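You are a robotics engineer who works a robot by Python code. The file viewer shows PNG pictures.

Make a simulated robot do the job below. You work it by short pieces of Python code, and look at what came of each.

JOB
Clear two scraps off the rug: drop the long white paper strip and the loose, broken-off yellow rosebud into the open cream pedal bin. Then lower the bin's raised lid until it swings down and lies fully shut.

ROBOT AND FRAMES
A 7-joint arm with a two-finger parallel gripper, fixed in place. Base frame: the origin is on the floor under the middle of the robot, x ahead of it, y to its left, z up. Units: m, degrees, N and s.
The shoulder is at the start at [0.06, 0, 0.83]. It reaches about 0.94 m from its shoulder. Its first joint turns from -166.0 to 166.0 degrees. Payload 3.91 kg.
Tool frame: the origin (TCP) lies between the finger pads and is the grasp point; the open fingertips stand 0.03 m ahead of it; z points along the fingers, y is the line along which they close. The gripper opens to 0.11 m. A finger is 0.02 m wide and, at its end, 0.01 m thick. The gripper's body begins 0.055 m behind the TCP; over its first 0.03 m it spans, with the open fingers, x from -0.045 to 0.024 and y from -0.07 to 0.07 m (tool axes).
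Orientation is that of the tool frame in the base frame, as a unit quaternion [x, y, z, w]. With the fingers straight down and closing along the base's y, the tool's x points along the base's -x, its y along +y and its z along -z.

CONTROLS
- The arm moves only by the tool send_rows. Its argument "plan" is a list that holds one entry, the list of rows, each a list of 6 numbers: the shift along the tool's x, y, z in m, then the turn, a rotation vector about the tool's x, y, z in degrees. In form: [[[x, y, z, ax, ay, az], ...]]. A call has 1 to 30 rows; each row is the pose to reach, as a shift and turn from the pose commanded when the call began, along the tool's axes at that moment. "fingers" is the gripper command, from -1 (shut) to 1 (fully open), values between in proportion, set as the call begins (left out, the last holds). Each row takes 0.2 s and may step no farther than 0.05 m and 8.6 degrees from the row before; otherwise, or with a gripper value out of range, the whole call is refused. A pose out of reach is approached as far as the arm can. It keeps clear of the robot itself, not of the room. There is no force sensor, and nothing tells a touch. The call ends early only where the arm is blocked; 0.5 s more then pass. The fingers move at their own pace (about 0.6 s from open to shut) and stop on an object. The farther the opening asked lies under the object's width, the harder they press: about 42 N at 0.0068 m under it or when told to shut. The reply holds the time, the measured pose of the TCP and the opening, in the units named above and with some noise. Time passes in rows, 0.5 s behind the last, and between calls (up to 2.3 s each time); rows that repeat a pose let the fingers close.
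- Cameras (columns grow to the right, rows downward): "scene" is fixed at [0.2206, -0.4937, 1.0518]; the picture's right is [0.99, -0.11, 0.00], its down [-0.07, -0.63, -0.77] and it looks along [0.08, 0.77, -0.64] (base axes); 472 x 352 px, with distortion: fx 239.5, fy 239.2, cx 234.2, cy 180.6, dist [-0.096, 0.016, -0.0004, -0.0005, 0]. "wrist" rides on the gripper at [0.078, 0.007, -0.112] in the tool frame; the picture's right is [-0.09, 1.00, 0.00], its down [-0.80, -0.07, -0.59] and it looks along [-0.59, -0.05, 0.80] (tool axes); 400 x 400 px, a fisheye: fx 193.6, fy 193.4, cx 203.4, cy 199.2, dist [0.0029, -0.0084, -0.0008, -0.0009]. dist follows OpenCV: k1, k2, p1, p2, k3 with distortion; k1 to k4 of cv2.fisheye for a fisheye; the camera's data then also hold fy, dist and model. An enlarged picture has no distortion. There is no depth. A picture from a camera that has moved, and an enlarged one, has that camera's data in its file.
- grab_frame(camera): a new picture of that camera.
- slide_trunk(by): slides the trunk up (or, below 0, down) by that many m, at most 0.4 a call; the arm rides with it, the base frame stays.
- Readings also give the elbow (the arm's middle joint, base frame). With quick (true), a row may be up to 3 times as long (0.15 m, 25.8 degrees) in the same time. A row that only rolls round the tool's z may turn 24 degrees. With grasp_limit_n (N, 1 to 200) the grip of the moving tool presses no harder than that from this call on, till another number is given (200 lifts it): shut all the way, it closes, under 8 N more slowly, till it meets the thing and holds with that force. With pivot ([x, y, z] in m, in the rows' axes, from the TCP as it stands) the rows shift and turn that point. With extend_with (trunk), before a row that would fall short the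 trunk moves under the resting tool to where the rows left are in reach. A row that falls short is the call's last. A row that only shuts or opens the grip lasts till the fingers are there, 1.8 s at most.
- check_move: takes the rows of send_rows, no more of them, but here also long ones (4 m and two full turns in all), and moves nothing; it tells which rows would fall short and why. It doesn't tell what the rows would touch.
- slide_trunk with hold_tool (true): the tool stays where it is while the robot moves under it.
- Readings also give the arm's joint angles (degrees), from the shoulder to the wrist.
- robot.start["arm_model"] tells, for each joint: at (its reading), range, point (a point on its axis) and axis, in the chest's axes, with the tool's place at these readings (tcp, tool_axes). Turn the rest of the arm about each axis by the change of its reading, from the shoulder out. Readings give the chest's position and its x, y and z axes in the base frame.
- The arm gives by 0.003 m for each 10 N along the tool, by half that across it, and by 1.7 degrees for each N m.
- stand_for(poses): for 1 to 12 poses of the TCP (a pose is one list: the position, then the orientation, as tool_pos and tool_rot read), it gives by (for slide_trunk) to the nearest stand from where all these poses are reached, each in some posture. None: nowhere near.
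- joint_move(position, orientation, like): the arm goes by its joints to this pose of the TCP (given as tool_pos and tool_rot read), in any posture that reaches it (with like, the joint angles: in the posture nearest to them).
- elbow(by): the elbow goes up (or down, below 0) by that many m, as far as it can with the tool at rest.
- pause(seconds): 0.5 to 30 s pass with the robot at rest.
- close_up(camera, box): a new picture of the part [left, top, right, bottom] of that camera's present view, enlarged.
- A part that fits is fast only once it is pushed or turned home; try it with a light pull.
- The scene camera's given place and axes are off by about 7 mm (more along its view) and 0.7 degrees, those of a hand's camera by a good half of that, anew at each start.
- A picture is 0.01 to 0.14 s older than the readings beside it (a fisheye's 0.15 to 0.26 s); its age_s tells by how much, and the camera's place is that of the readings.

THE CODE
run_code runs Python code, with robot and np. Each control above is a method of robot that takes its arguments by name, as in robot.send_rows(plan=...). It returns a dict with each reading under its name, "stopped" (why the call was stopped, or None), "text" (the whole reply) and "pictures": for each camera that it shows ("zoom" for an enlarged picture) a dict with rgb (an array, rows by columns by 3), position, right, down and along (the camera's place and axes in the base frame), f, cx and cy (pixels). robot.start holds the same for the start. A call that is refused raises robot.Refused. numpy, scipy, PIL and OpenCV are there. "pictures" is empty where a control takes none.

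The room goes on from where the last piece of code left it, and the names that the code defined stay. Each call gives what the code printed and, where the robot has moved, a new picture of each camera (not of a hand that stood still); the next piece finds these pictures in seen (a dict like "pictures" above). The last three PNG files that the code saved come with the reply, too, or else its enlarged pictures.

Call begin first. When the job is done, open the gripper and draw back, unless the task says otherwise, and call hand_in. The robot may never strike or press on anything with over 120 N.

Request:
begin()

```text
The code runs in /workdir/runs/start0.
t: 0.0
tool_pos: [0.4985, 0.0754, 0.8743]
tool_rot: [0.0, 1.0, 0.0, 0.0]
gripper_width: 0.1098
joint angles: [-11.3, 11.8, -1.7, 104.9, 0.4, 63.3, 9.4]
elbow: [0.172, 0.0224, 1.1953]
trunk travel left (down, up): [-0.275, 0.335]
chest position: [0.0008, -0.0002, 0.8376]
chest axes: [[1.0, -0.0002, 0.0], [0.0002, 1.0, -0.0001], [0.0, 0.0001, 1.0]]
at 0 s; pictures: scene, wrist
```

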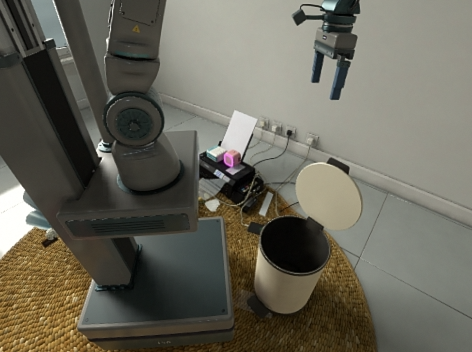

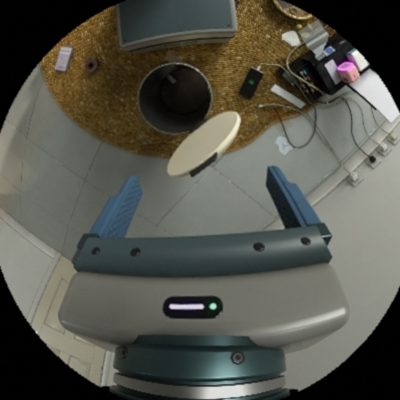

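```python
import numpy as np, cv2
from PIL import Image
print(robot.start.keys())
print(robot.start['arm_model'])
for k,v in robot.start['pictures'].items():
    print(k,{a:b for a,b in v.items() if a!='rgb'})
r=robot.close_up(camera='scene',box=[180,100,380,330]); print(r['text'])
r=robot.close_up(camera='wrist',box=[230,0,400,170]); print(r['text'])
r=robot.close_up(camera='wrist',box=[30,0,230,200]); print(r['text'])
```

```text
dict_keys(['stopped', 'text', 't', 'tool_pos', 'tool_rot', 'gripper_width', 'joint angles', 'elbow', 'trunk travel left (down, up)', 'chest position', 'chest axes', 'pictures', 'arm_model'])
{'at': [-11.26, 11.76, -1.73, 104.95, 0.41, 63.3, 9.39], 'range': [[-164.0, 164.0], [-84.0, 118.0], [-147.0, 147.0], [2.0, 147.0], [-164.0, 164.0], [-115.0, 115.0], [-172.0, 172.0]], 'point': [[0.06, -0.0001, -0.1679], [0.06, -0.0001, -0.0079], [0.0827, 0.0044, 0.1037], [0.1724, 0.0211, 0.3564], [0.2878, 0.0404, 0.3399], [0.4976, 0.0751, 0.2329], [0.4976, 0.0751, 0.1629]], 'axis': [[0.0, 0.0001, -1.0], [-0.1952, 0.9808, 0.0001], [0.1998, 0.0397, 0.979], [-0.1661, 0.9861, -0.0061], [0.8814, 0.1457, -0.4493], [-0.1629, 0.9866, 0.0003], [0.0, 0.0003, -1.0]], 'slides': [False, False, False, False, False, False, False], 'tcp': [0.4976, 0.0752, 0.0279], 'tool_axes': [[-1.0, 0.0002, 0.0], [0.0002, 1.0, 0.0003], [0.0, 0.0003, -1.0]]}
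scene {'position': array([ 0.2206, -0.4937,  1.0518]), 'right': array([ 0.994 , -0.1096,  0.    ]), 'down': array([-0.0698, -0.6334, -0.7707]), 'along': array([ 0.0845,  0.766 , -0.6372]), 'f': 239.5, 'cx': 234.2, 'cy': 180.6, 'fy': 239.2, 'dist': array([-0.096 ,  0.016 , -0.0004, -0.0005,  0.    ]), 'model': 'radial', 'age_s': 0.094}
wrist {'position': array([0.4188, 0.0832, 0.984 ]), 'right': array([ 8.860e-02,  9.961e-01, -3.000e-04]), 'down': array([ 0.8007, -0.0711,  0.5949]), 'along': array([ 0.5925, -0.053 , -0.8038]), 'f': 193.6, 'cx': 203.4, 'cy': 199.2, 'fy': 193.4, 'dist': array([ 0.0029, -0.0084, -0.0008, -0.0009]), 'model': 'fisheye', 'age_s': 0.204}
1.43 times; it has an f, cx and cy of its own
1.03 times; it has an f, cx and cy of its own
0.87 times; it has an f, cx and cy of its own
at 0 s; pictures: 002_zoom.png, 003_zoom.png, 004_zoom.png
```

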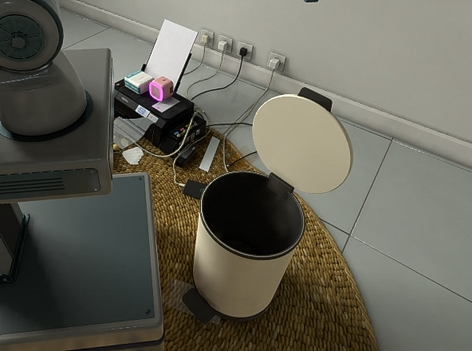

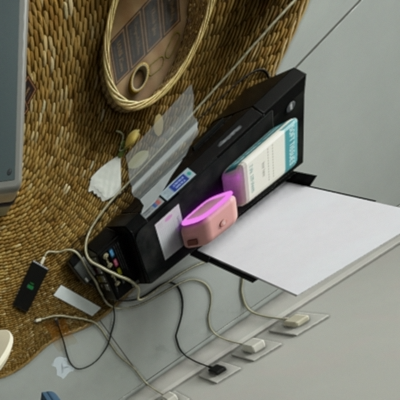

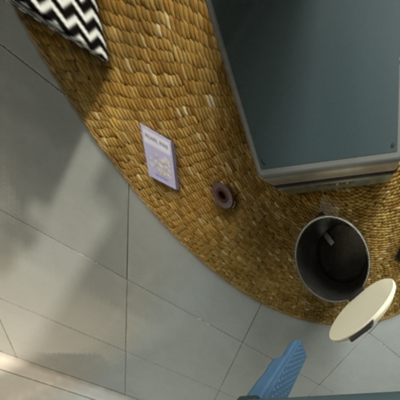

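```python
def up(rgb,s=2):
    return cv2.resize(rgb,None,fx=s,fy=s,interpolation=cv2.INTER_CUBIC)
def save(rgb,name,s=2):
    Image.fromarray(up(rgb,s)).save(name)
Z={}
def zoom(cam,box,name,s=2):
    r=robot.close_up(camera=cam,box=box)
    p=r['pictures']['zoom']; Z[name]=p
    save(p['rgb'],name+'.png',s)
    print(name,r['text'],p['rgb'].shape)
    return p
zoom('scene',[195,160,295,235],'a')
zoom('wrist',[265,5,335,75],'b')
zoom('wrist',[235,55,315,135],'c')
```

```text
a 4.62 times; it has an f, cx and cy of its own (351, 472, 3)
b 1.18 times; it has an f, cx and cy of its own (400, 400, 3)
c 2.75 times; it has an f, cx and cy of its own (400, 400, 3)
at 0 s; pictures: a.png, b.png, c.png
```

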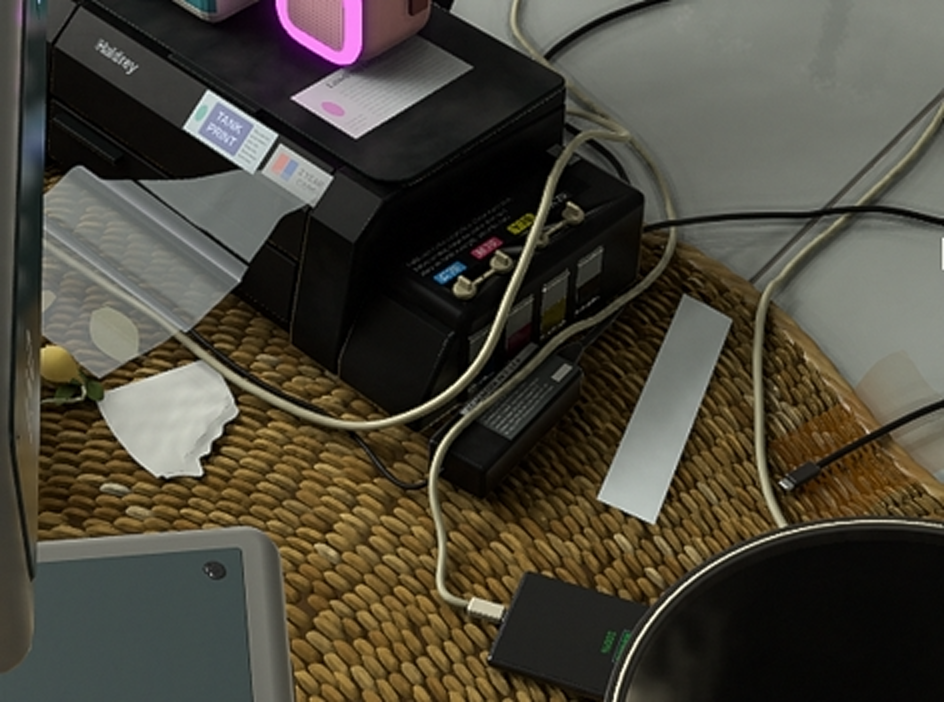

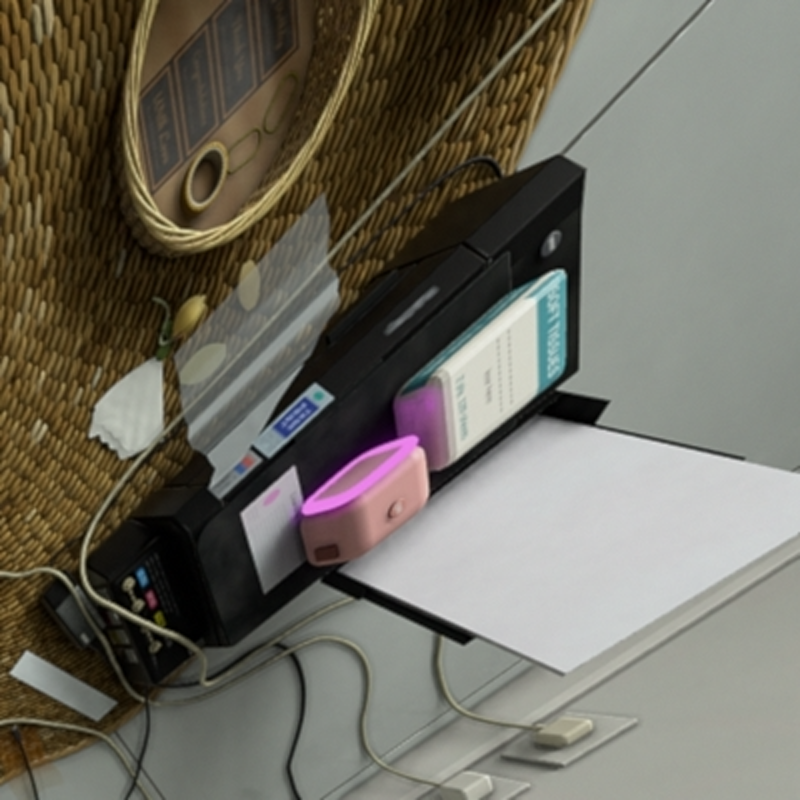

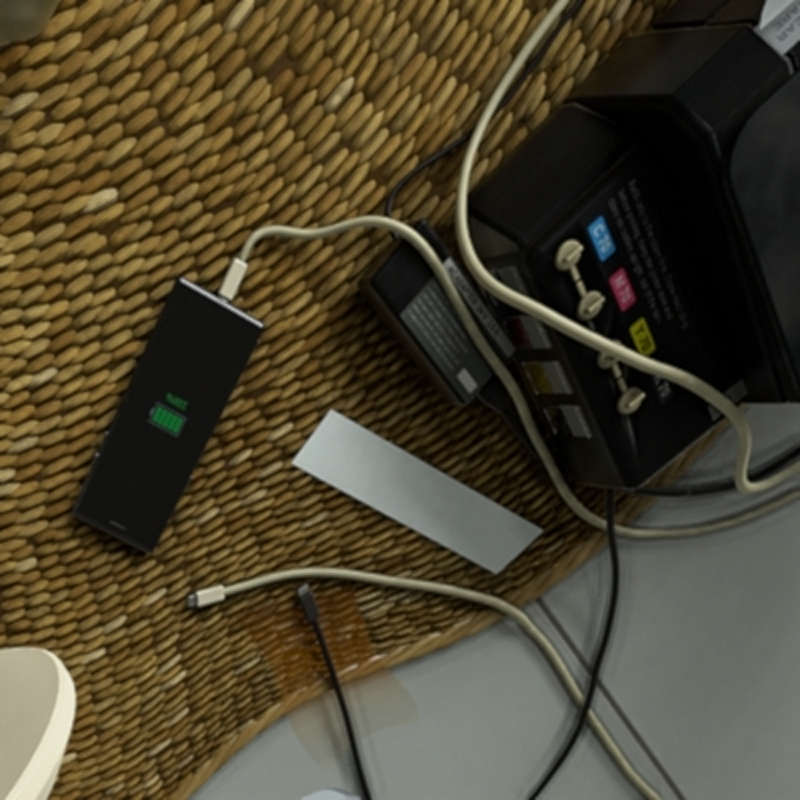

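```python
from scipy.spatial.transform import Rotation as Rot
def ray(p,u,v):
    fx=p['f'];fy=p.get('fy',fx)
    m=p.get('model',None)
    if m=='fisheye':
        K=np.array([[fx,0,p['cx']],[0,fy,p['cy']],[0,0,1.]])
        xd=(u-p['cx'])/fx; yd=(v-p['cy'])/fy; td=np.hypot(xd,yd); k=p['dist']; t=td
        for _ in range(20):
            t=td/(1+k[0]*t**2+k[1]*t**4+k[2]*t**6+k[3]*t**8)
        c=np.array([np.sin(t)*xd/td,np.sin(t)*yd/td,np.cos(t)])
    elif m=='radial':
        K=np.array([[fx,0,p['cx']],[0,fy,p['cy']],[0,0,1.]])
        x,y=cv2.undistortPoints(np.array([[[u,v]]],float),K,np.array(p['dist']))[0,0]
        c=np.array([x,y,1])
    else:
        c=np.array([(u-p['cx'])/fx,(v-p['cy'])/fy,1])
    d=c[0]*np.array(p['right'])+c[1]*np.array(p['down'])+c[2]*np.array(p['along'])
    return np.array(p['position']),d/np.linalg.norm(d)
def rz(name,u,v,s=2):
    return ray(Z[name],(u+0.5)/s-0.5,(v+0.5)/s-0.5)
def onz(r,z):
    o,d=r; return o+d*(z-o[2])/d[2]
def tri(*rs):
    A=np.zeros((3,3));b=np.zeros(3)
    for o,d in rs:
        M=np.eye(3)-np.outer(d,d);A+=M;b+=M@o
    x=np.linalg.solve(A,b)
    return x,[round(float(np.linalg.norm(np.cross(x-o,d))),4) for o,d in rs]
def proj(p,X):
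    X=np.array(X,float)-p['position']; c=np.array([X@p['right'],X@p['down'],X@p['along']])
    fx=p['f'];fy=p.get('fy',fx); m=p.get('model',None)
    if m=='fisheye':
        r=np.hypot(c[0],c[1]);t=np.arctan2(r,c[2]);k=p['dist'];td=t*(1+k[0]*t**2+k[1]*t**4+k[2]*t**6+k[3]*t**8)
        return np.array([p['cx']+fx*td*c[0]/r,p['cy']+fy*td*c[1]/r])
    x,y=c[0]/c[2],c[1]/c[2]
    if m=='radial':
        k=p['dist'];r2=x*x+y*y;g=1+k[0]*r2+k[1]*r2*r2
        x,y=x*g+2*k[2]*x*y+k[3]*(r2+2*x*x),y*g+k[2]*(r2+2*y*y)+2*k[3]*x*y
    return np.array([p['cx']+fx*x,p['cy']+fy*y])
np.set_printoptions(precision=4,suppress=True)
print({k:v for k,v in Z['a'].items() if k!='rgb'})
for a,c in [((598,498),(331,409)),((654,523),(293,463)),((732,320),(498,573)),((684,294),(543,532))]:
    print(tri(rz('a',*a),rz('c',*c)), onz(rz('a',*a),0.01),onz(rz('c',*c),0.01))
print('bud',tri(rz('a',58,362),rz('b',190,315)))
S0=robot.start['pictures']['scene'];W0=robot.start['pictures']['wrist']
zoom('scene',[235,150,375,320],'d')
zoom('wrist',[125,50,255,190],'e')
zoom('wrist',[280,15,305,50],'f')
```

```text
{'position': array([ 0.2206, -0.4937,  1.0518]), 'right': array([ 0.994 , -0.1096,  0.    ]), 'down': array([-0.0698, -0.6334, -0.7707]), 'along': array([ 0.0845,  0.766 , -0.6372]), 'f': 1106.3, 'cx': 185.0, 'cy': 96.0, 'age_s': 0.094}
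(array([0.4649, 0.4276, 0.0252]), [0.0002, 0.0002]) [0.4687 0.4412 0.01  ] [0.4654 0.4331 0.01  ]
(array([0.4962, 0.4059, 0.0222]), [0.0001, 0.0001]) [0.4995 0.4166 0.01  ] [0.497  0.4101 0.01  ]
(array([0.5849, 0.5769, 0.0266]), [0.001, 0.001]) [0.5918 0.5939 0.01  ] [0.5868 0.5859 0.01  ]
(array([0.558 , 0.6029, 0.0296]), [0.0002, 0.0002]) [0.5647 0.6238 0.01  ] [0.5607 0.6136 0.01  ]
bud (array([0.1346, 0.5644, 0.0445]), [0.0029, 0.0029])
d 1.93 times; it has an f, cx and cy of its own (351, 472, 3)
e 2.04 times; it has an f, cx and cy of its own (400, 400, 3)
f 3.08 times; it has an f, cx and cy of its own (400, 400, 3)
at 0 s; pictures: d.png, e.png, f.png
```

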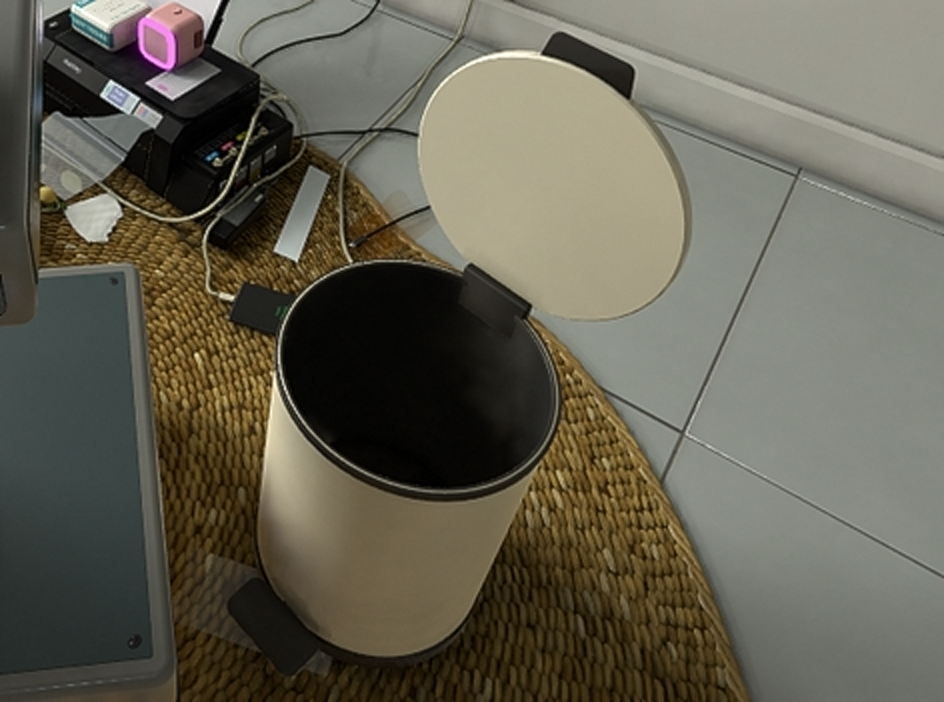

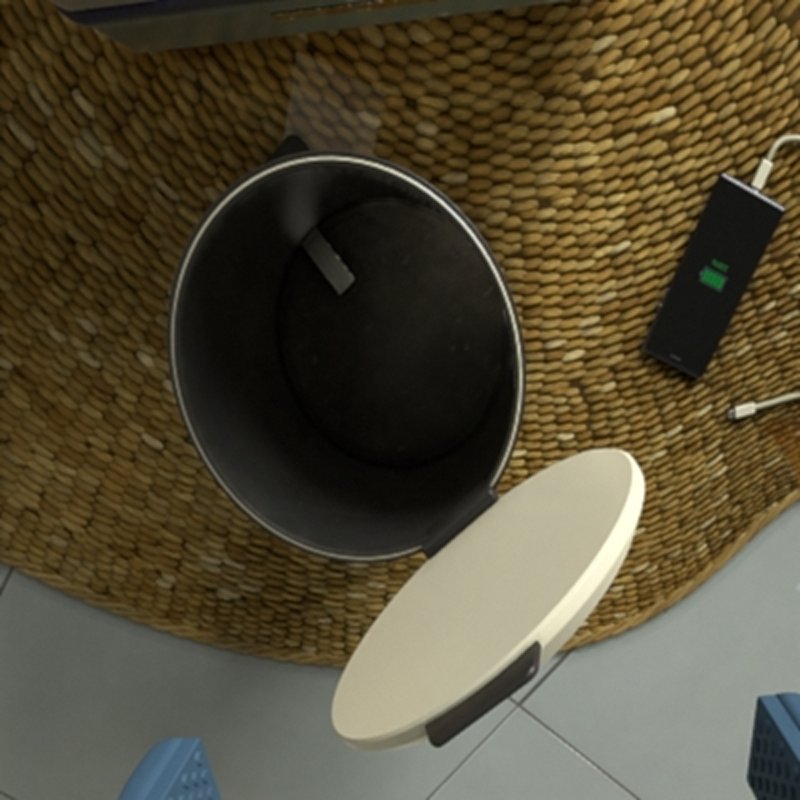

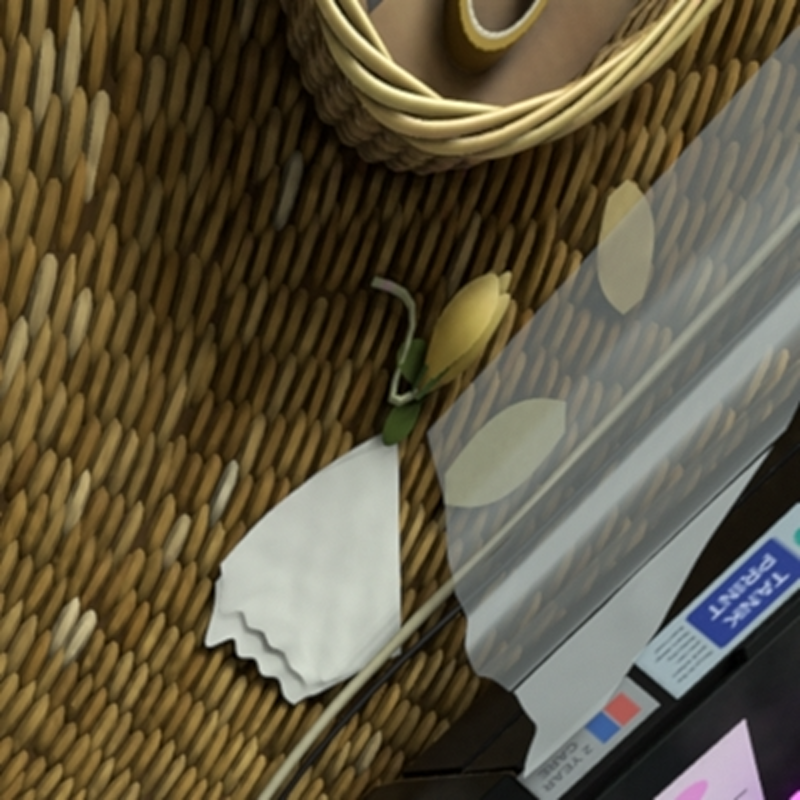

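```python
print('hingeL',tri(rz('d',468,266),rz('e',494,492)))
print('hingeR',tri(rz('d',529,308),rz('e',430,552)))
print('tabL',tri(rz('d',553,33),rz('e',536,668)))
print('tabR',tri(rz('d',634,68),rz('e',436,745)))
from scipy.optimize import least_squares
pd=[(280,350),(300,298),(345,266),(400,261),(450,270),(545,345),(558,395),(540,450),(500,484),(450,494),(390,483),(330,448),(293,402)]
pe=[(330,157),(260,175),(200,235),(174,320),(185,410),(230,490),(300,545),(360,558),(505,465),(521,380),(505,290),(455,210),(390,166)]
def res(q):
    out=[]
    for n,ps in (('d',pd),('e',pe)):
        for u,v in ps:
            X=onz(rz(n,u,v),q[2]); out.append(np.hypot(X[0]-q[0],X[1]-q[1])-q[3])
    return out
s=least_squares(res,[0.45,0,0.35,0.12]);print(s.x,np.abs(s.fun).max())
print('bud',tri(rz('a',58,362),rz('f',468,325)))
print(onz(rz('f',468,325),0.03),onz(rz('f',378,283),0.03),onz(rz('f',400,400),0.03),onz(rz('f',505,275),0.03))
print('base corner',onz(ray(S0,224,217),0.25), onz(ray(S0,233,325),0.25))
for p in ([0.52,0.5,0.05],[0.13,0.56,0.05],[0.52,0.5,0.3],[0.13,0.56,0.3]):
    print(p,robot.stand_for(poses=[p+[0,1,0,0]])['text'])
```

```text
hingeL (array([0.5631, 0.0781, 0.3703]), [0.0035, 0.0035])
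hingeR (array([0.6036, 0.0255, 0.3654]), [0.004, 0.004])
tabL (array([0.5858, 0.0936, 0.6292]), [0.0041, 0.0041])
tabR (array([0.6255, 0.0398, 0.6291]), [0.0056, 0.0056])
[ 0.4863 -0.015   0.3541  0.1215] 0.004230672594058779
bud (array([0.135 , 0.5627, 0.0459]), [0.0032, 0.0032])
[0.1333 0.5691 0.03  ] [0.1172 0.5221 0.03  ] [0.1533 0.5444 0.03  ] [0.1202 0.581  0.03  ]
base corner [0.254  0.2223 0.25  ] [ 0.2463 -0.2288  0.25  ]
[0.52, 0.5, 0.05] by: None
[0.13, 0.56, 0.05] by: -0.2
[0.52, 0.5, 0.3] by: -0.2
[0.13, 0.56, 0.3] by: -0.2
at 0 s; pictures: scene, wrist
```

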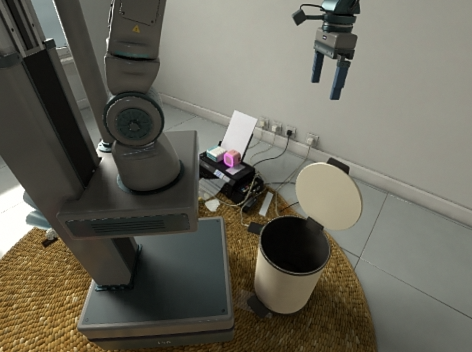

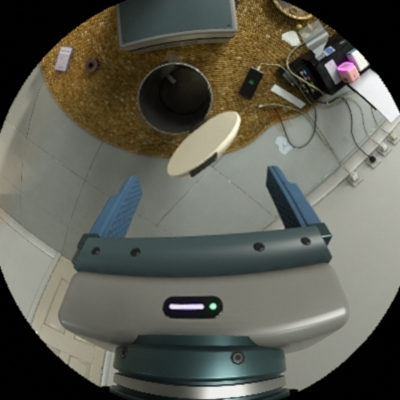

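```python
from scipy.spatial.transform import Slerp
ST={'p':np.array(robot.start['tool_pos']),'R':Rot.from_quat([0,1,0,0]),'last':robot.start}
def Rdown(yaw,lean=0,roll=0):
    # yaw: heading of tool -x ; lean>0: fingers point outward along heading
    return Rot.from_euler('z',yaw,degrees=True)*Rot.from_euler('y',-lean,degrees=True)*Rot.from_euler('x',roll,degrees=True)*Rot.from_quat([0,1,0,0])
def sync(r):
    ST['p']=np.array(r['tool_pos']);ST['R']=Rot.from_quat(r['tool_rot']);ST['last']=r
def rows_for(poses):
    p0,R0=ST['p'],ST['R']
    return [[float(x) for x in list(R0.inv().apply(np.array(p)-p0))+list((R0.inv()*R).as_rotvec(degrees=True))] for p,R in poses]
def interp(p0,R0,p,R,step=0.03,ang=6):
    p=np.array(p,float)
    n=max(1,int(np.ceil(np.linalg.norm(p-p0)/step-1e-6)),int(np.ceil(np.degrees((R0.inv()*R).magnitude())/ang-1e-6)))
    sl=Slerp([0,1],Rot.concatenate([R0,R]))
    return [(p0+(p-p0)*i/n,sl(i/n)) for i in range(1,n+1)]
def rep(r):
    print('t',r['t'],'pos',np.array(r['tool_pos']),'err',np.array(r['tool_pos'])-ST['p'],'rerr',(Rot.from_quat(r['tool_rot'])*ST['R'].inv()).as_rotvec(degrees=True).round(2),'w',r['gripper_width'],'stop',r['stopped'])
def run(poses,quiet=False,**kw):
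    for i in range(0,len(poses),30):
        ch=poses[i:i+30]
        r=robot.send_rows(plan=[rows_for(ch)],**kw)
        ST['last']=r
        if r['stopped']:
            print('STOPPED',r['text']); sync(r); return r
        ST['p'],ST['R']=np.array(ch[-1][0],float),ch[-1][1]
    if not quiet: rep(r)
    return r
def go(p,R=None,step=0.03,ang=6,**kw):
    if R is None:R=ST['R']
    return run(interp(ST['p'],ST['R'],p,R,step,ang),**kw)
def chk(*poses):
    print(robot.check_move(plan=[rows_for(poses)])['text'])
def grip(w,n=4,**kw):
    return run([(ST['p'],ST['R'])]*n,fingers=float(np.clip(w/0.055-1,-1,1)),**kw)
def info():
    r=ST['last'];print({k:r[k] for k in ('joint angles','elbow','trunk travel left (down, up)')})
chk(([0.42,0.38,0.85],Rdown(62)))
r=go([0.42,0.38,0.85],Rdown(62));print(r['text'])
r=robot.slide_trunk(by=-0.27);print(r['text']);sync(r)
```

```text
every row is in reach
t 3.6 pos [0.4189 0.3796 0.8477] err [-0.0011 -0.0004 -0.0023] rerr [ 0.06 -0.1  -0.15] w 0.1098 stop None
t: 3.6
tool_pos: [0.4189, 0.3796, 0.8477]
tool_rot: [-0.514, 0.858, 0.0, 0.001]
gripper_width: 0.1098
joint angles: [-33.1, 25.0, 18.3, 91.2, -8.5, 64.9, -8.6]
elbow: [0.2157, 0.1151, 1.1598]
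joints allow a turn about the tool's z of: [230.0, -200.0]
trunk travel left (down, up): [-0.275, 0.335]
chest position: [0.0008, -0.0001, 0.8376]
chest axes: [[1.0, 0.0, 0.0], [0.0, 1.0, -0.0002], [0.0, 0.0002, 1.0]]
t: 7.3
tool_pos: [0.419, 0.3806, 0.5782]
tool_rot: [-0.514, 0.858, 0.0, 0.001]
gripper_width: 0.1098
joint angles: [-33.4, 25.0, 17.9, 91.2, -8.3, 64.9, -8.7]
elbow: [0.213, 0.118, 0.8881]
trunk travel left (down, up): [-0.005, 0.605]
chest position: [-0.0002, -0.0001, 0.5675]
chest axes: [[1.0, 0.0, -0.0001], [0.0, 1.0, -0.0003], [0.0001, 0.0003, 1.0]]
at 7 s; pictures: scene, wrist
```

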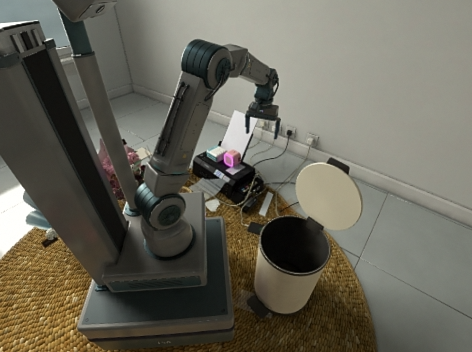

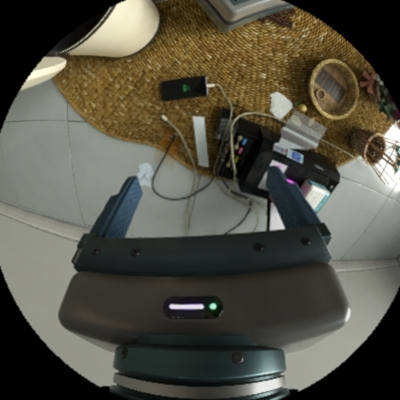

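```python
ST['R']=Rdown(62)
zoom('wrist',[165,95,245,185],'g')
r=go([0.48,0.42,0.28],Rdown(62));info()
robot.pause(seconds=0.5)
zoom('wrist',[140,70,270,210],'h')
zoom('scene',[100,120,230,230],'i')
```

```text
g 3.86 times; it has an f, cx and cy of its own (400, 400, 3)
t 10.0 pos [0.4821 0.4212 0.2813] err [0.0021 0.0012 0.0013] rerr [-0.04 -0.16  0.01] w 0.1098 stop None
{'joint angles': [-37.5, 59.4, 11.8, 82.0, -15.8, 40.3, -6.1], 'elbow': [0.3293, 0.214, 0.7244], 'trunk travel left (down, up)': [-0.005, 0.605]}
h 2.32 times; it has an f, cx and cy of its own (400, 400, 3)
i 3.07 times; it has an f, cx and cy of its own (351, 472, 3)
at 11 s; pictures: scene, wrist, g.png, h.png, i.png
```

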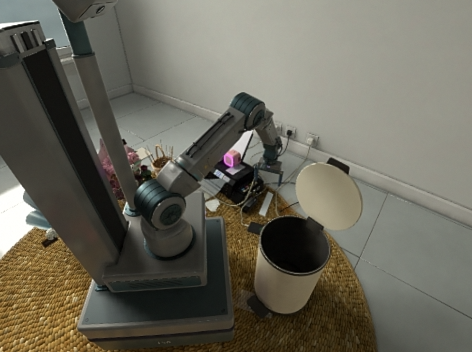

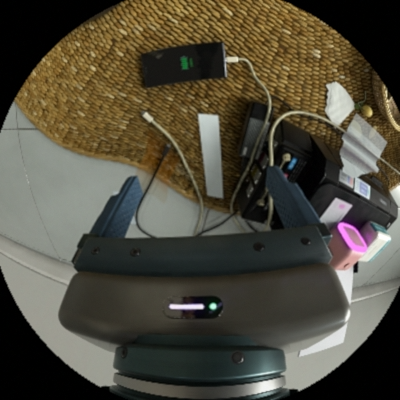

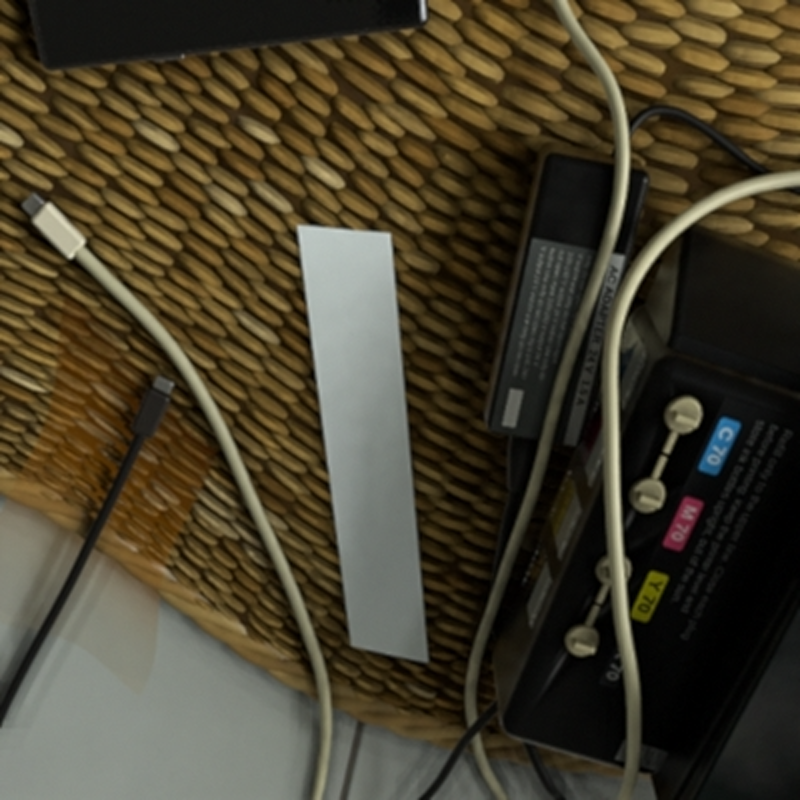

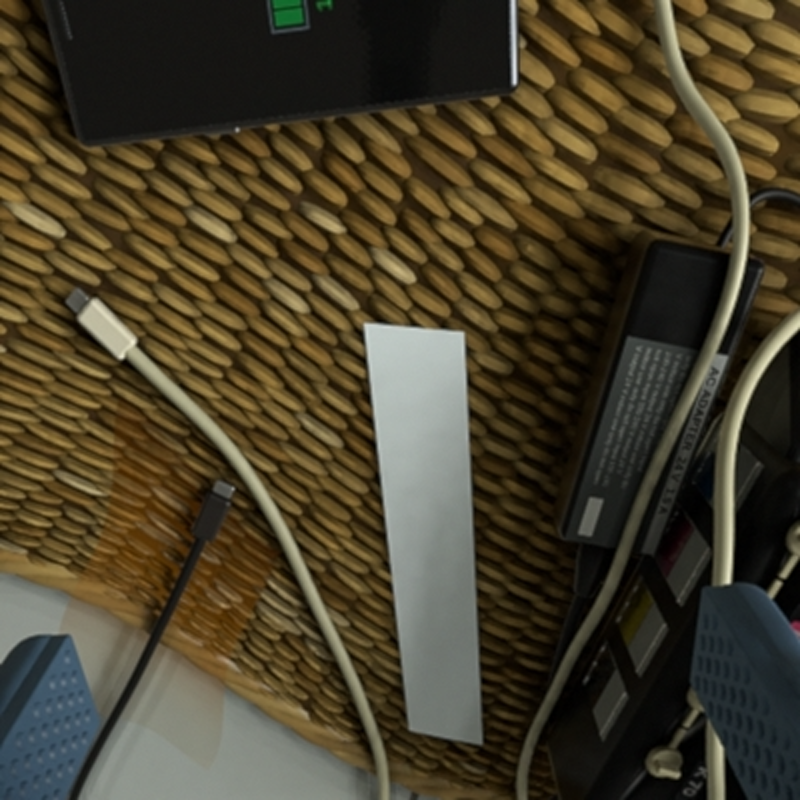

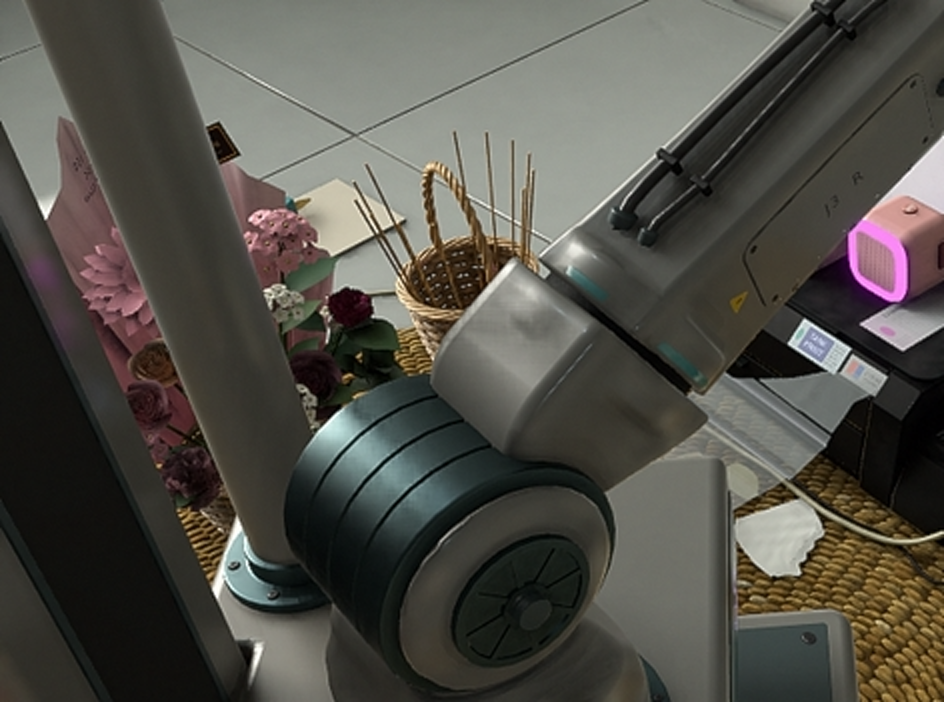

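```python
C={'nr':dict(a=(598,498),c=(331,409),g=(390,233),h=(464,331)),
'nl':dict(a=(654,523),c=(293,463),g=(298,226),h=(364,323)),
'fl':dict(a=(732,320),c=(498,573),g=(351,646),h=(408,731)),
'fr':dict(a=(684,294),c=(543,532),g=(428,662),h=(483,744))}
for k,c in C.items():
    print(k,tri(*[rz(n,*uv) for n,uv in c.items()]),tri(*[rz(n,*c[n]) for n in 'cgh']),tri(*[rz(n,*c[n]) for n in 'ah']))
r=go([0.55,0.38,0.2],Rdown(100));info()
robot.pause(seconds=0.5)
p=robot.grab_frame(camera='wrist')['pictures']['wrist']
u,v=proj(p,[0.525,0.5,0.02]);print(u,v)
zoom('wrist',[int(u-70),int(v-70),int(u+70),int(v+70)],'j')
```

```text
nr (array([0.461 , 0.436 , 0.0145]), [0.0064, 0.0061, 0.006, 0.0055]) (array([ 0.4623,  0.4479, -0.0328]), [0.0052, 0.0011, 0.0042]) (array([0.4611, 0.4354, 0.0182]), [0.0058, 0.0058])
nl (array([0.4925, 0.4136, 0.011 ]), [0.0065, 0.0058, 0.0059, 0.0054]) (array([ 0.4959,  0.4226, -0.0329]), [0.0048, 0.0017, 0.0032]) (array([0.4925, 0.413 , 0.0147]), [0.0058, 0.0058])
fl (array([0.5835, 0.5894, 0.0102]), [0.0078, 0.0048, 0.006, 0.005]) (array([ 0.5891,  0.6036, -0.0193]), [0.0037, 0.0028, 0.0037]) (array([0.5853, 0.5919, 0.0095]), [0.0063, 0.0063])
fr (array([0.5552, 0.6155, 0.0141]), [0.0078, 0.0063, 0.0064, 0.0065]) (array([ 0.5602,  0.6331, -0.0188]), [0.006, 0.0028, 0.0051]) (array([0.5544, 0.613 , 0.019 ]), [0.007, 0.007])
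t 12.4 pos [0.5499 0.3778 0.1992] err [-0.0001 -0.0022 -0.0008] rerr [0.4  0.12 0.39] w 0.1098 stop None
{'joint angles': [-26.5, 72.9, 19.5, 70.4, -28.5, 41.2, -45.7], 'elbow': [0.3903, 0.1793, 0.6401], 'trunk travel left (down, up)': [-0.005, 0.605]}
210.9479346194321 193.23347992899687
j 2.57 times; it has an f, cx and cy of its own (400, 400, 3)
at 13 s; pictures: scene, wrist, j.png
```

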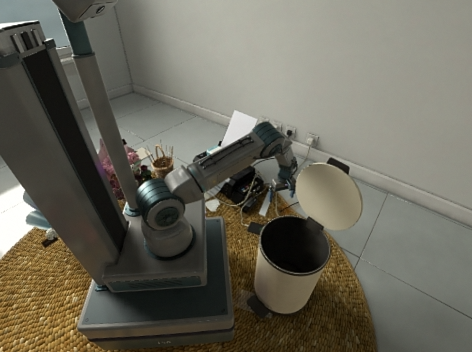

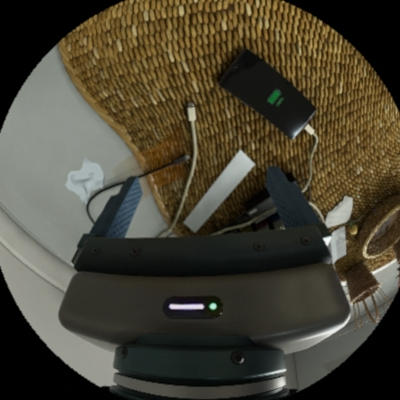

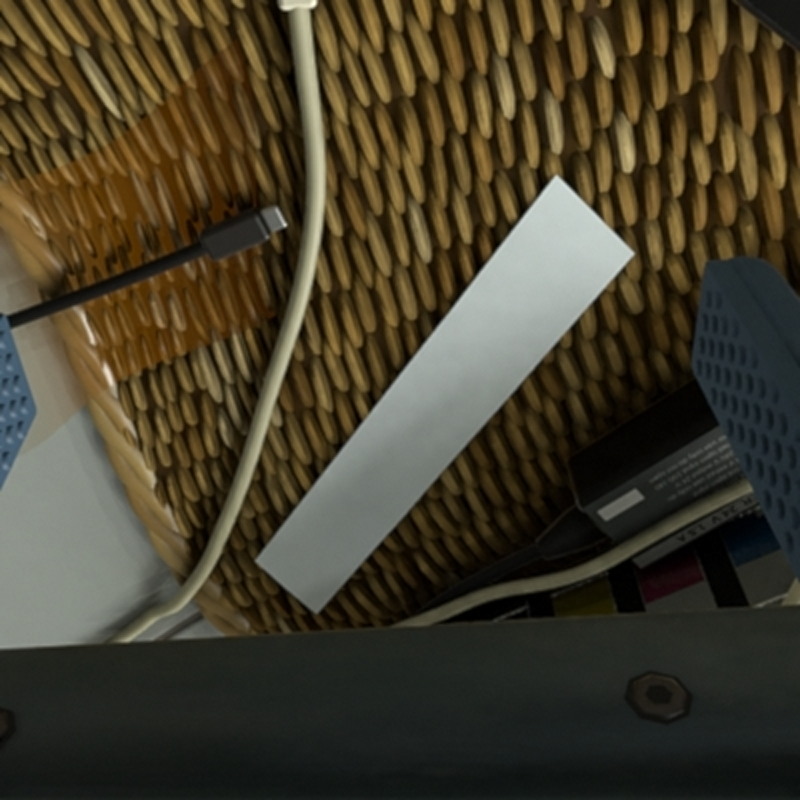

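```python
print('tank far',tri(rz('g',505,735),rz('a',640,197)),'near',tri(rz('g',668,355),rz('a',465,325)))
print('brick',tri(rz('h',560,535),rz('j',580,505)),tri(rz('h',652,242),rz('g',545,155)))
def meas(n=4):
    ps=[];qs=[]
    for i in range(n):
        r=robot.pause(seconds=0.5); ps.append(r['tool_pos']);qs.append(r['tool_rot'])
    return np.mean(ps,0),Rot.from_quat(qs).mean(),np.std(ps,0)
V=[]
def view(X,half=70,name=None):
    pm,Rm,sd=meas(3)
    r=robot.grab_frame(camera='wrist');p=r['pictures']['wrist']
    u,v=proj(p,X)
    box=[int(max(0,u-half)),int(max(0,v-half)),int(min(400,u+half)),int(min(400,v+half))]
    r2=robot.close_up(camera='wrist',box=box);z=r2['pictures']['zoom']
    d=dict(p=pm,R=Rm,cp=ST['p'].copy(),cR=ST['R'],full=p,z=z,r1=r,r2=r2)
    V.append(d)
    if name: Z[name]=z; save(z['rgb'],name+'.png')
    print(pm-ST['p'],sd)
    return d
d=view([0.525,0.5,0.01])
print(d['r1'].keys(),d['r2'].keys())
print(d['full']['position'],d['z']['position'],d['full']['along'],d['z']['along'])
```

```text
tank far (array([0.5232, 0.6308, 0.0955]), [0.0048, 0.0048]) near (array([0.3858, 0.5167, 0.0991]), [0.0063, 0.0063])
brick (array([0.4601, 0.5192, 0.0442]), [0.0007, 0.0007]) (array([0.3859, 0.4433, 0.0397]), [0.0001, 0.0001])
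[ 0.0007 -0.0024 -0.0006] [0. 0. 0.]
dict_keys(['stopped', 'text', 'taken', 'pictures']) dict_keys(['stopped', 'text', '2.56 times; it has an f, cx and cy of its own', 'pictures'])
[0.5568 0.3003 0.3086] [0.5568 0.3003 0.3086] [-0.0534  0.5954 -0.8016] [-0.0534  0.5954 -0.8016]
at 14 s; pictures: scene, wrist, 035_zoom.png
```

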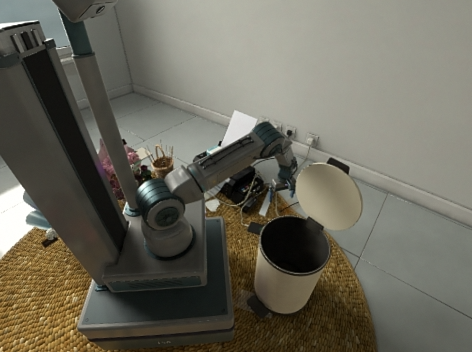

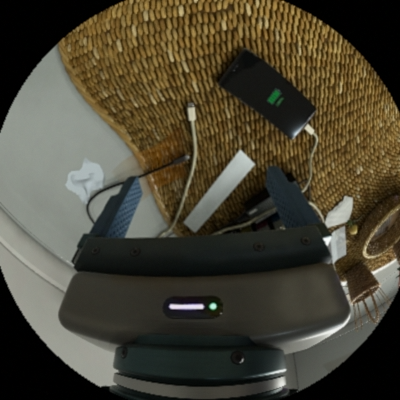

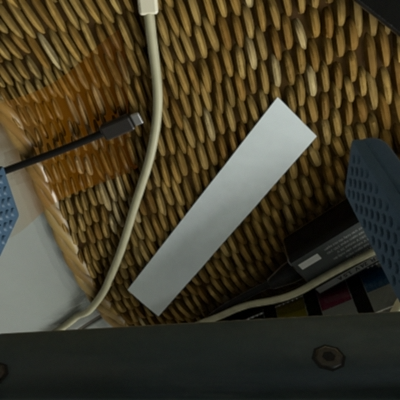

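```python
X=[0.525,0.51,0.01]
for p,R in [([0.52,0.45,0.15],Rdown(75,5)),([0.52,0.46,0.2],Rdown(30,0)),([0.50,0.47,0.27],Rdown(-5,0)),([0.53,0.50,0.25],Rdown(62,10)),([0.51,0.46,0.25],Rdown(130,0)),([0.50,0.45,0.15],Rdown(62,0))]:
    go(p,R); view(X,80)
Image.fromarray(np.vstack([np.hstack([v['z']['rgb'] for v in V[:4]]),np.hstack([v['z']['rgb'] for v in V[4:7]]+[V[0]['z']['rgb']*0])])).save('m.png')
```

```text
t 15.9 pos [0.5218 0.4477 0.15  ] err [ 0.0018 -0.0023  0.    ] rerr [ 0.    0.1  -0.29] w 0.1098 stop None
[ 0.0019 -0.0023 -0.0002] [0. 0. 0.]
t 19.5 pos [0.52   0.4593 0.2007] err [ 0.     -0.0007  0.0007] rerr [-0.03  0.11 -0.2 ] w 0.1098 stop None
[ 0.     -0.0009  0.0006] [0. 0. 0.]
t 22.6 pos [0.5009 0.4686 0.271 ] err [ 0.0009 -0.0014  0.001 ] rerr [ 0.22 -0.12  0.07] w 0.1098 stop None
[ 0.001  -0.0015  0.0007] [0. 0. 0.]
t 27.0 pos [0.5302 0.5005 0.2491] err [ 0.0002  0.0005 -0.0009] rerr [-0.16 -0.12 -0.19] w 0.1098 stop None
[ 0.0002  0.0005 -0.0011] [0. 0. 0.]
t 31.5 pos [0.5111 0.4589 0.2495] err [ 0.0011 -0.0011 -0.0005] rerr [ 0.15  0.06 -0.05] w 0.1098 stop None
[ 0.0003 -0.0008  0.0006] [0. 0. 0.]
t 35.9 pos [0.5006 0.4492 0.1504] err [ 0.0006 -0.0008  0.0004] rerr [ 0.14  0.22 -0.15] w 0.1098 stop None
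[ 0.0006 -0.0007  0.0002] [0. 0. 0.]
at 37 s; pictures: scene, wrist, m.png
```

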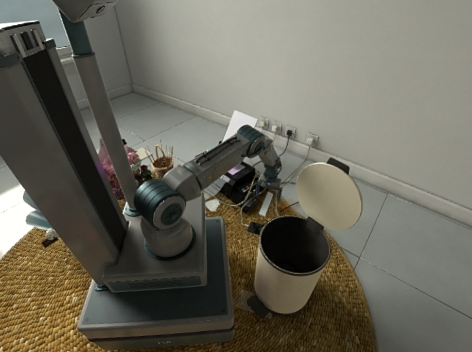

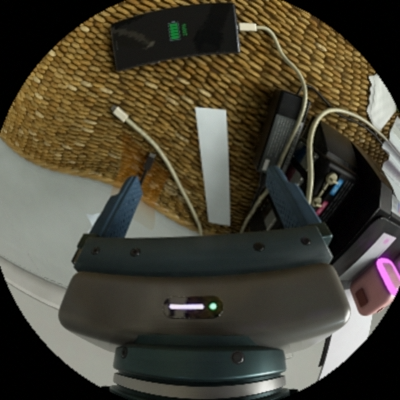

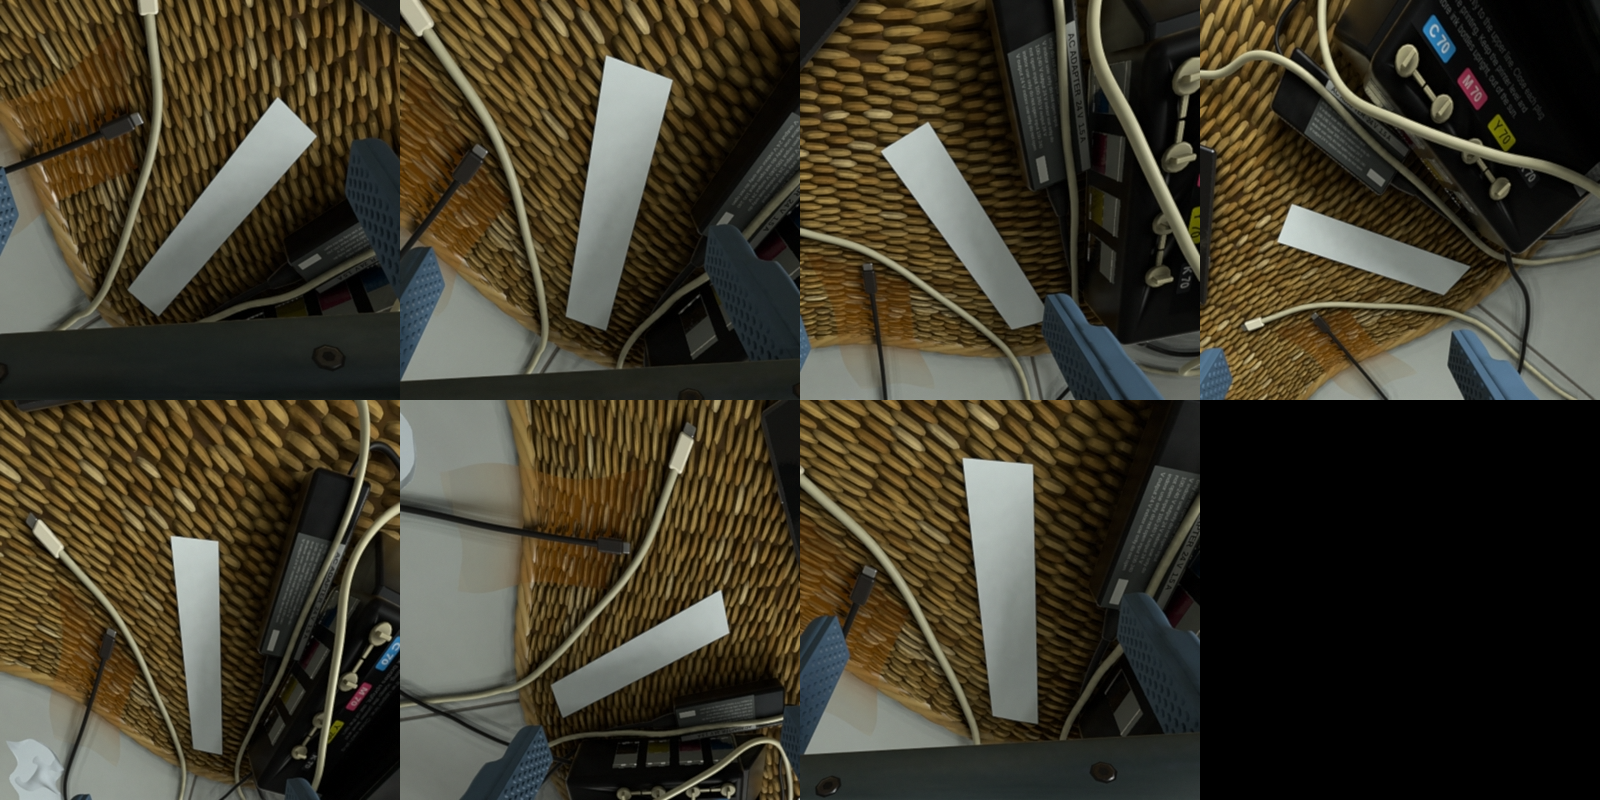

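```python
# nr,nl,fl,fr
obs=[[(317,136),(278,97),(128,289),(159,316)],
[(672,80),(607,56),(566,317),(605,331)],
[(929,122),(882,152),(1011,329),None],
[(1292,204),(1277,241),(1447,294),(1470,267)],
[(218,541),(171,536),(193,748),(222,754)],
[(730,632),(721,590),(551,686),(564,717)],
[(1032,464),(963,458),(993,715),(1038,723)]]
obs=[[None if o is None else (o[0]%400,o[1]%400) for o in ob] for ob in obs]
# camera in tool frame (nominal)
Rs=[];ts=[]
for v in V:
    z=v['z'];Rc=np.array([z['right'],z['down'],z['along']]).T
    Rs.append(v['R'].inv()*Rot.from_matrix(Rc));ts.append(v['R'].inv().apply(z['position']-v['p']))
print(np.array(ts));Rtc=Rot.concatenate(Rs).mean();ttc=np.mean(ts,0)
def campose(p,R,h):
    return p+R.apply(ttc+h[:3]),R*Rtc*Rot.from_rotvec(h[3:6])
def fit(mode):
    def res(q):
        h=q[:6];P=q[6:18].reshape(4,3);E=q[18:].reshape(-1,6);out=[]
        for v,ob,e in zip(V,obs,E):
            p,R=(v['p'],v['R']) if mode=='m' else (v['cp'],v['cR']) if mode=='c' else ((v['p']+v['cp'])/2,Rot.concatenate([v['R'],v['cR']]).mean())
            c,Rc=campose(p+e[:3],Rot.from_rotvec(e[3:])*R,h);z=v['z']
            for X,o in zip(P,ob):
                if o is None: continue
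                x=Rc.inv().apply(X-c)
                out+=[(z['f']*x[0]/x[2]+z['cx']-o[0])/0.8,(z['f']*x[1]/x[2]+z['cy']-o[1])/0.8]
            out+=list(e[:3]/0.0008)+list(e[3:]/np.radians(0.15))
        out+=list(h[:3]/0.003)+list(h[3:]/np.radians(0.4))
        return np.array(out)
    q0=np.r_[np.zeros(6),np.array([[.461,.436,.01],[.4925,.41,.01],[.58,.59,.01],[.555,.615,.01]]).ravel(),np.zeros(6*len(obs))]
    s=least_squares(res,q0,x_scale=0.001)
    cov=np.linalg.inv(s.jac.T@s.jac)
    print(mode,'cost',s.cost,'h',s.x[:3],np.degrees(s.x[3:6]),'\n',s.x[6:18].reshape(4,3),np.sqrt(np.diag(cov))[:9]);return s
for m in 'mca': s=fit(m)
```

```text
[[ 0.0769  0.0076 -0.1094]
 [ 0.0785  0.01   -0.1101]
 [ 0.0769  0.007  -0.1094]
 [ 0.0796  0.0078 -0.1114]
 [ 0.0784  0.0065 -0.1097]
 [ 0.0776  0.0057 -0.1098]
 [ 0.0775  0.0085 -0.1108]]
m cost 14.197478750213737 h [ 0.0054  0.0003 -0.0006] [ 0.3819 -0.1003 -0.2696] 
 [[0.4538 0.4309 0.0065]
 [0.4851 0.407  0.0065]
 [0.5757 0.5845 0.0045]
 [0.5473 0.61   0.0082]] [0.0016 0.0015 0.0027 0.0044 0.0045 0.0049 0.001  0.0008 0.0044]
c cost 14.170979412232423 h [ 0.0054  0.0001 -0.0007] [ 0.1817  0.003  -0.2804] 
 [[0.4541 0.4319 0.0117]
 [0.4849 0.4084 0.0116]
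 [0.574  0.5838 0.0092]
 [0.5459 0.609  0.0129]] [0.0016 0.0015 0.0027 0.0044 0.0045 0.0049 0.001  0.0008 0.0043]
a cost 13.1520178994294 h [ 0.0054  0.0002 -0.0006] [ 0.2815 -0.0486 -0.2752] 
 [[0.454  0.4314 0.0092]
 [0.485  0.4077 0.0091]
 [0.5748 0.5842 0.0069]
 [0.5466 0.6094 0.0106]] [0.0016 0.0015 0.0027 0.0044 0.0045 0.0049 0.001  0.0008 0.0043]
at 37 s; pictures: none, as the robot has not moved
```

```python
H=s.x[:6].copy();SP=s.x[6:18].reshape(4,3).copy()
def fix(pic,p,R):
    c,Rc=campose(np.array(p),R,H);M=Rc.as_matrix();q=dict(pic)
    q.update(position=c,right=M[:,0],down=M[:,1],along=M[:,2]);return q
def cur():
    r=ST['last'];return (np.array(r['tool_pos'])+ST['p'])/2,Rot.concatenate([Rot.from_quat(r['tool_rot']),ST['R']]).mean()
def wz(name,X=None,half=60,box=None,s=2):
    ST['last']=robot.pause(seconds=0.5)
    p,R=cur()
    if box is None:
        u,v=proj(fix(W0,p,R),X)
        box=[int(max(0,u-half)),int(max(0,v-half)),int(min(400,u+half)),int(min(400,v+half))]
    z=fix(robot.close_up(camera='wrist',box=box)['pictures']['zoom'],p,R)
    Z[name]=z;save(z['rgb'],name+'.png',s);return z
for i,v in enumerate(V): Z['v%d'%i]=fix(v['z'],(v['p']+v['cp'])/2,Rot.concatenate([v['R'],v['cR']]).mean())
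print('brick',tri(rz('v0',289,252,1),rz('v2',1032-800,191,1),rz('v3',1382-1200,194,1),rz('v6',1098-800,603-400,1)))
N=(SP[0]+SP[1])/2;F=(SP[2]+SP[3])/2;dS=(F-N)/np.linalg.norm(F-N);yawS=np.degrees(np.arctan2(dS[1],dS[0]))
G=N+dS*0.058;print(G,yawS)
chk(([G[0],G[1],0.03],Rdown(yawS)))
go([G[0],G[1],0.09],Rdown(yawS),fingers=0.058/0.055-1);info()
z=wz('k',box=[130,100,290,260])
print([proj(z,x)*2 for x in SP])
```

```text
brick (array([0.458 , 0.5186, 0.028 ]), [0.0024, 0.0014, 0.0004, 0.0019])
[0.496  0.4711 0.009 ] 62.758144876427174
every row is in reach
t 38.5 pos [0.497  0.4702 0.0899] err [ 0.001  -0.0009 -0.0001] rerr [ 0.1   0.06 -0.4 ] w 0.0577 stop None
{'joint angles': [-42.6, 90.6, 10.6, 47.6, -15.5, 42.9, -8.5], 'elbow': [0.3347, 0.2611, 0.5184], 'trunk travel left (down, up)': [-0.005, 0.605]}
[array([434.3644,  69.5991]), array([245.979 ,  51.1075]), array([346.8517, 689.7181]), array([453.4746, 710.1964])]
at 39 s; pictures: scene, wrist, k.png
```

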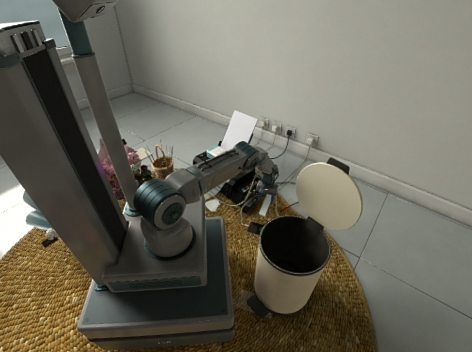

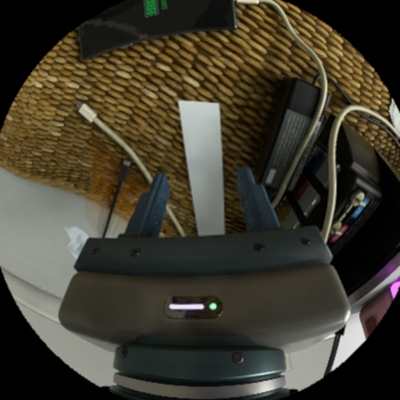

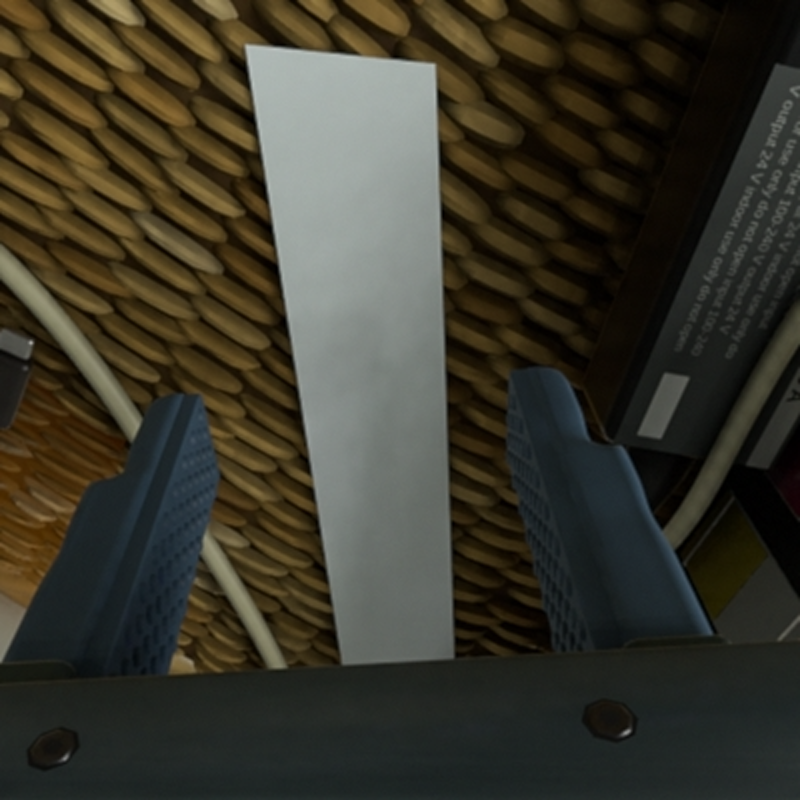

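```python
p,R=cur()
print([ (proj(z,p+R.apply([sx*0.01,sy*0.029,0.03]))*2).round() for sx in (1,-1) for sy in (-1,1)])
def strip_w(z):
    g=z['rgb'].astype(float); m=(g[...,2]>90)&(np.abs(g[...,0]-g[...,2])<30)
    n,lab,st,_=cv2.connectedComponentsWithStats(m.astype(np.uint8))
    k=lab[150,190]; mm=lab==k
    return round(mm[100:200].sum()/100,2), round(np.mean([np.argmax(mm[:,c]) for c in range(160,200)]),2)
box=[140,70,270,200]
for zz in (0.05,0.046,0.043,0.041,0.039):
    r=go([G[0],G[1],zz],step=0.012,quiet=True)
    z=wz('k',box=box);print(zz,ST['last']['tool_pos'],ST['last']['joint angles'],strip_w(z))
```

```text
[array([207., 393.]), array([509., 371.]), array([226., 479.]), array([507., 459.])]
0.05 [0.4969, 0.4708, 0.0488] [-43.3, 97.8, 10.9, 38.6, -15.3, 44.5, -9.6] (np.float64(341.65), np.float64(0.0))
0.046 [0.4969, 0.4713, 0.0467] [-43.4, 98.8, 11.0, 37.2, -15.3, 44.9, -9.8] (np.float64(342.83), np.float64(0.0))
0.043 [0.4965, 0.471, 0.0427] [-43.4, 99.3, 11.0, 36.5, -15.2, 45.1, -9.9] (np.float64(343.27), np.float64(0.0))
0.041 [0.4967, 0.4708, 0.0418] [-43.5, 99.9, 11.1, 35.6, -15.2, 45.4, -10.1] (np.float64(344.1), np.float64(0.0))
0.039 [0.4964, 0.4704, 0.0389] [-43.6, 100.4, 11.1, 34.8, -15.2, 45.7, -10.2] (np.float64(345.88), np.float64(0.0))
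at 45 s; pictures: scene, wrist, k.png
```

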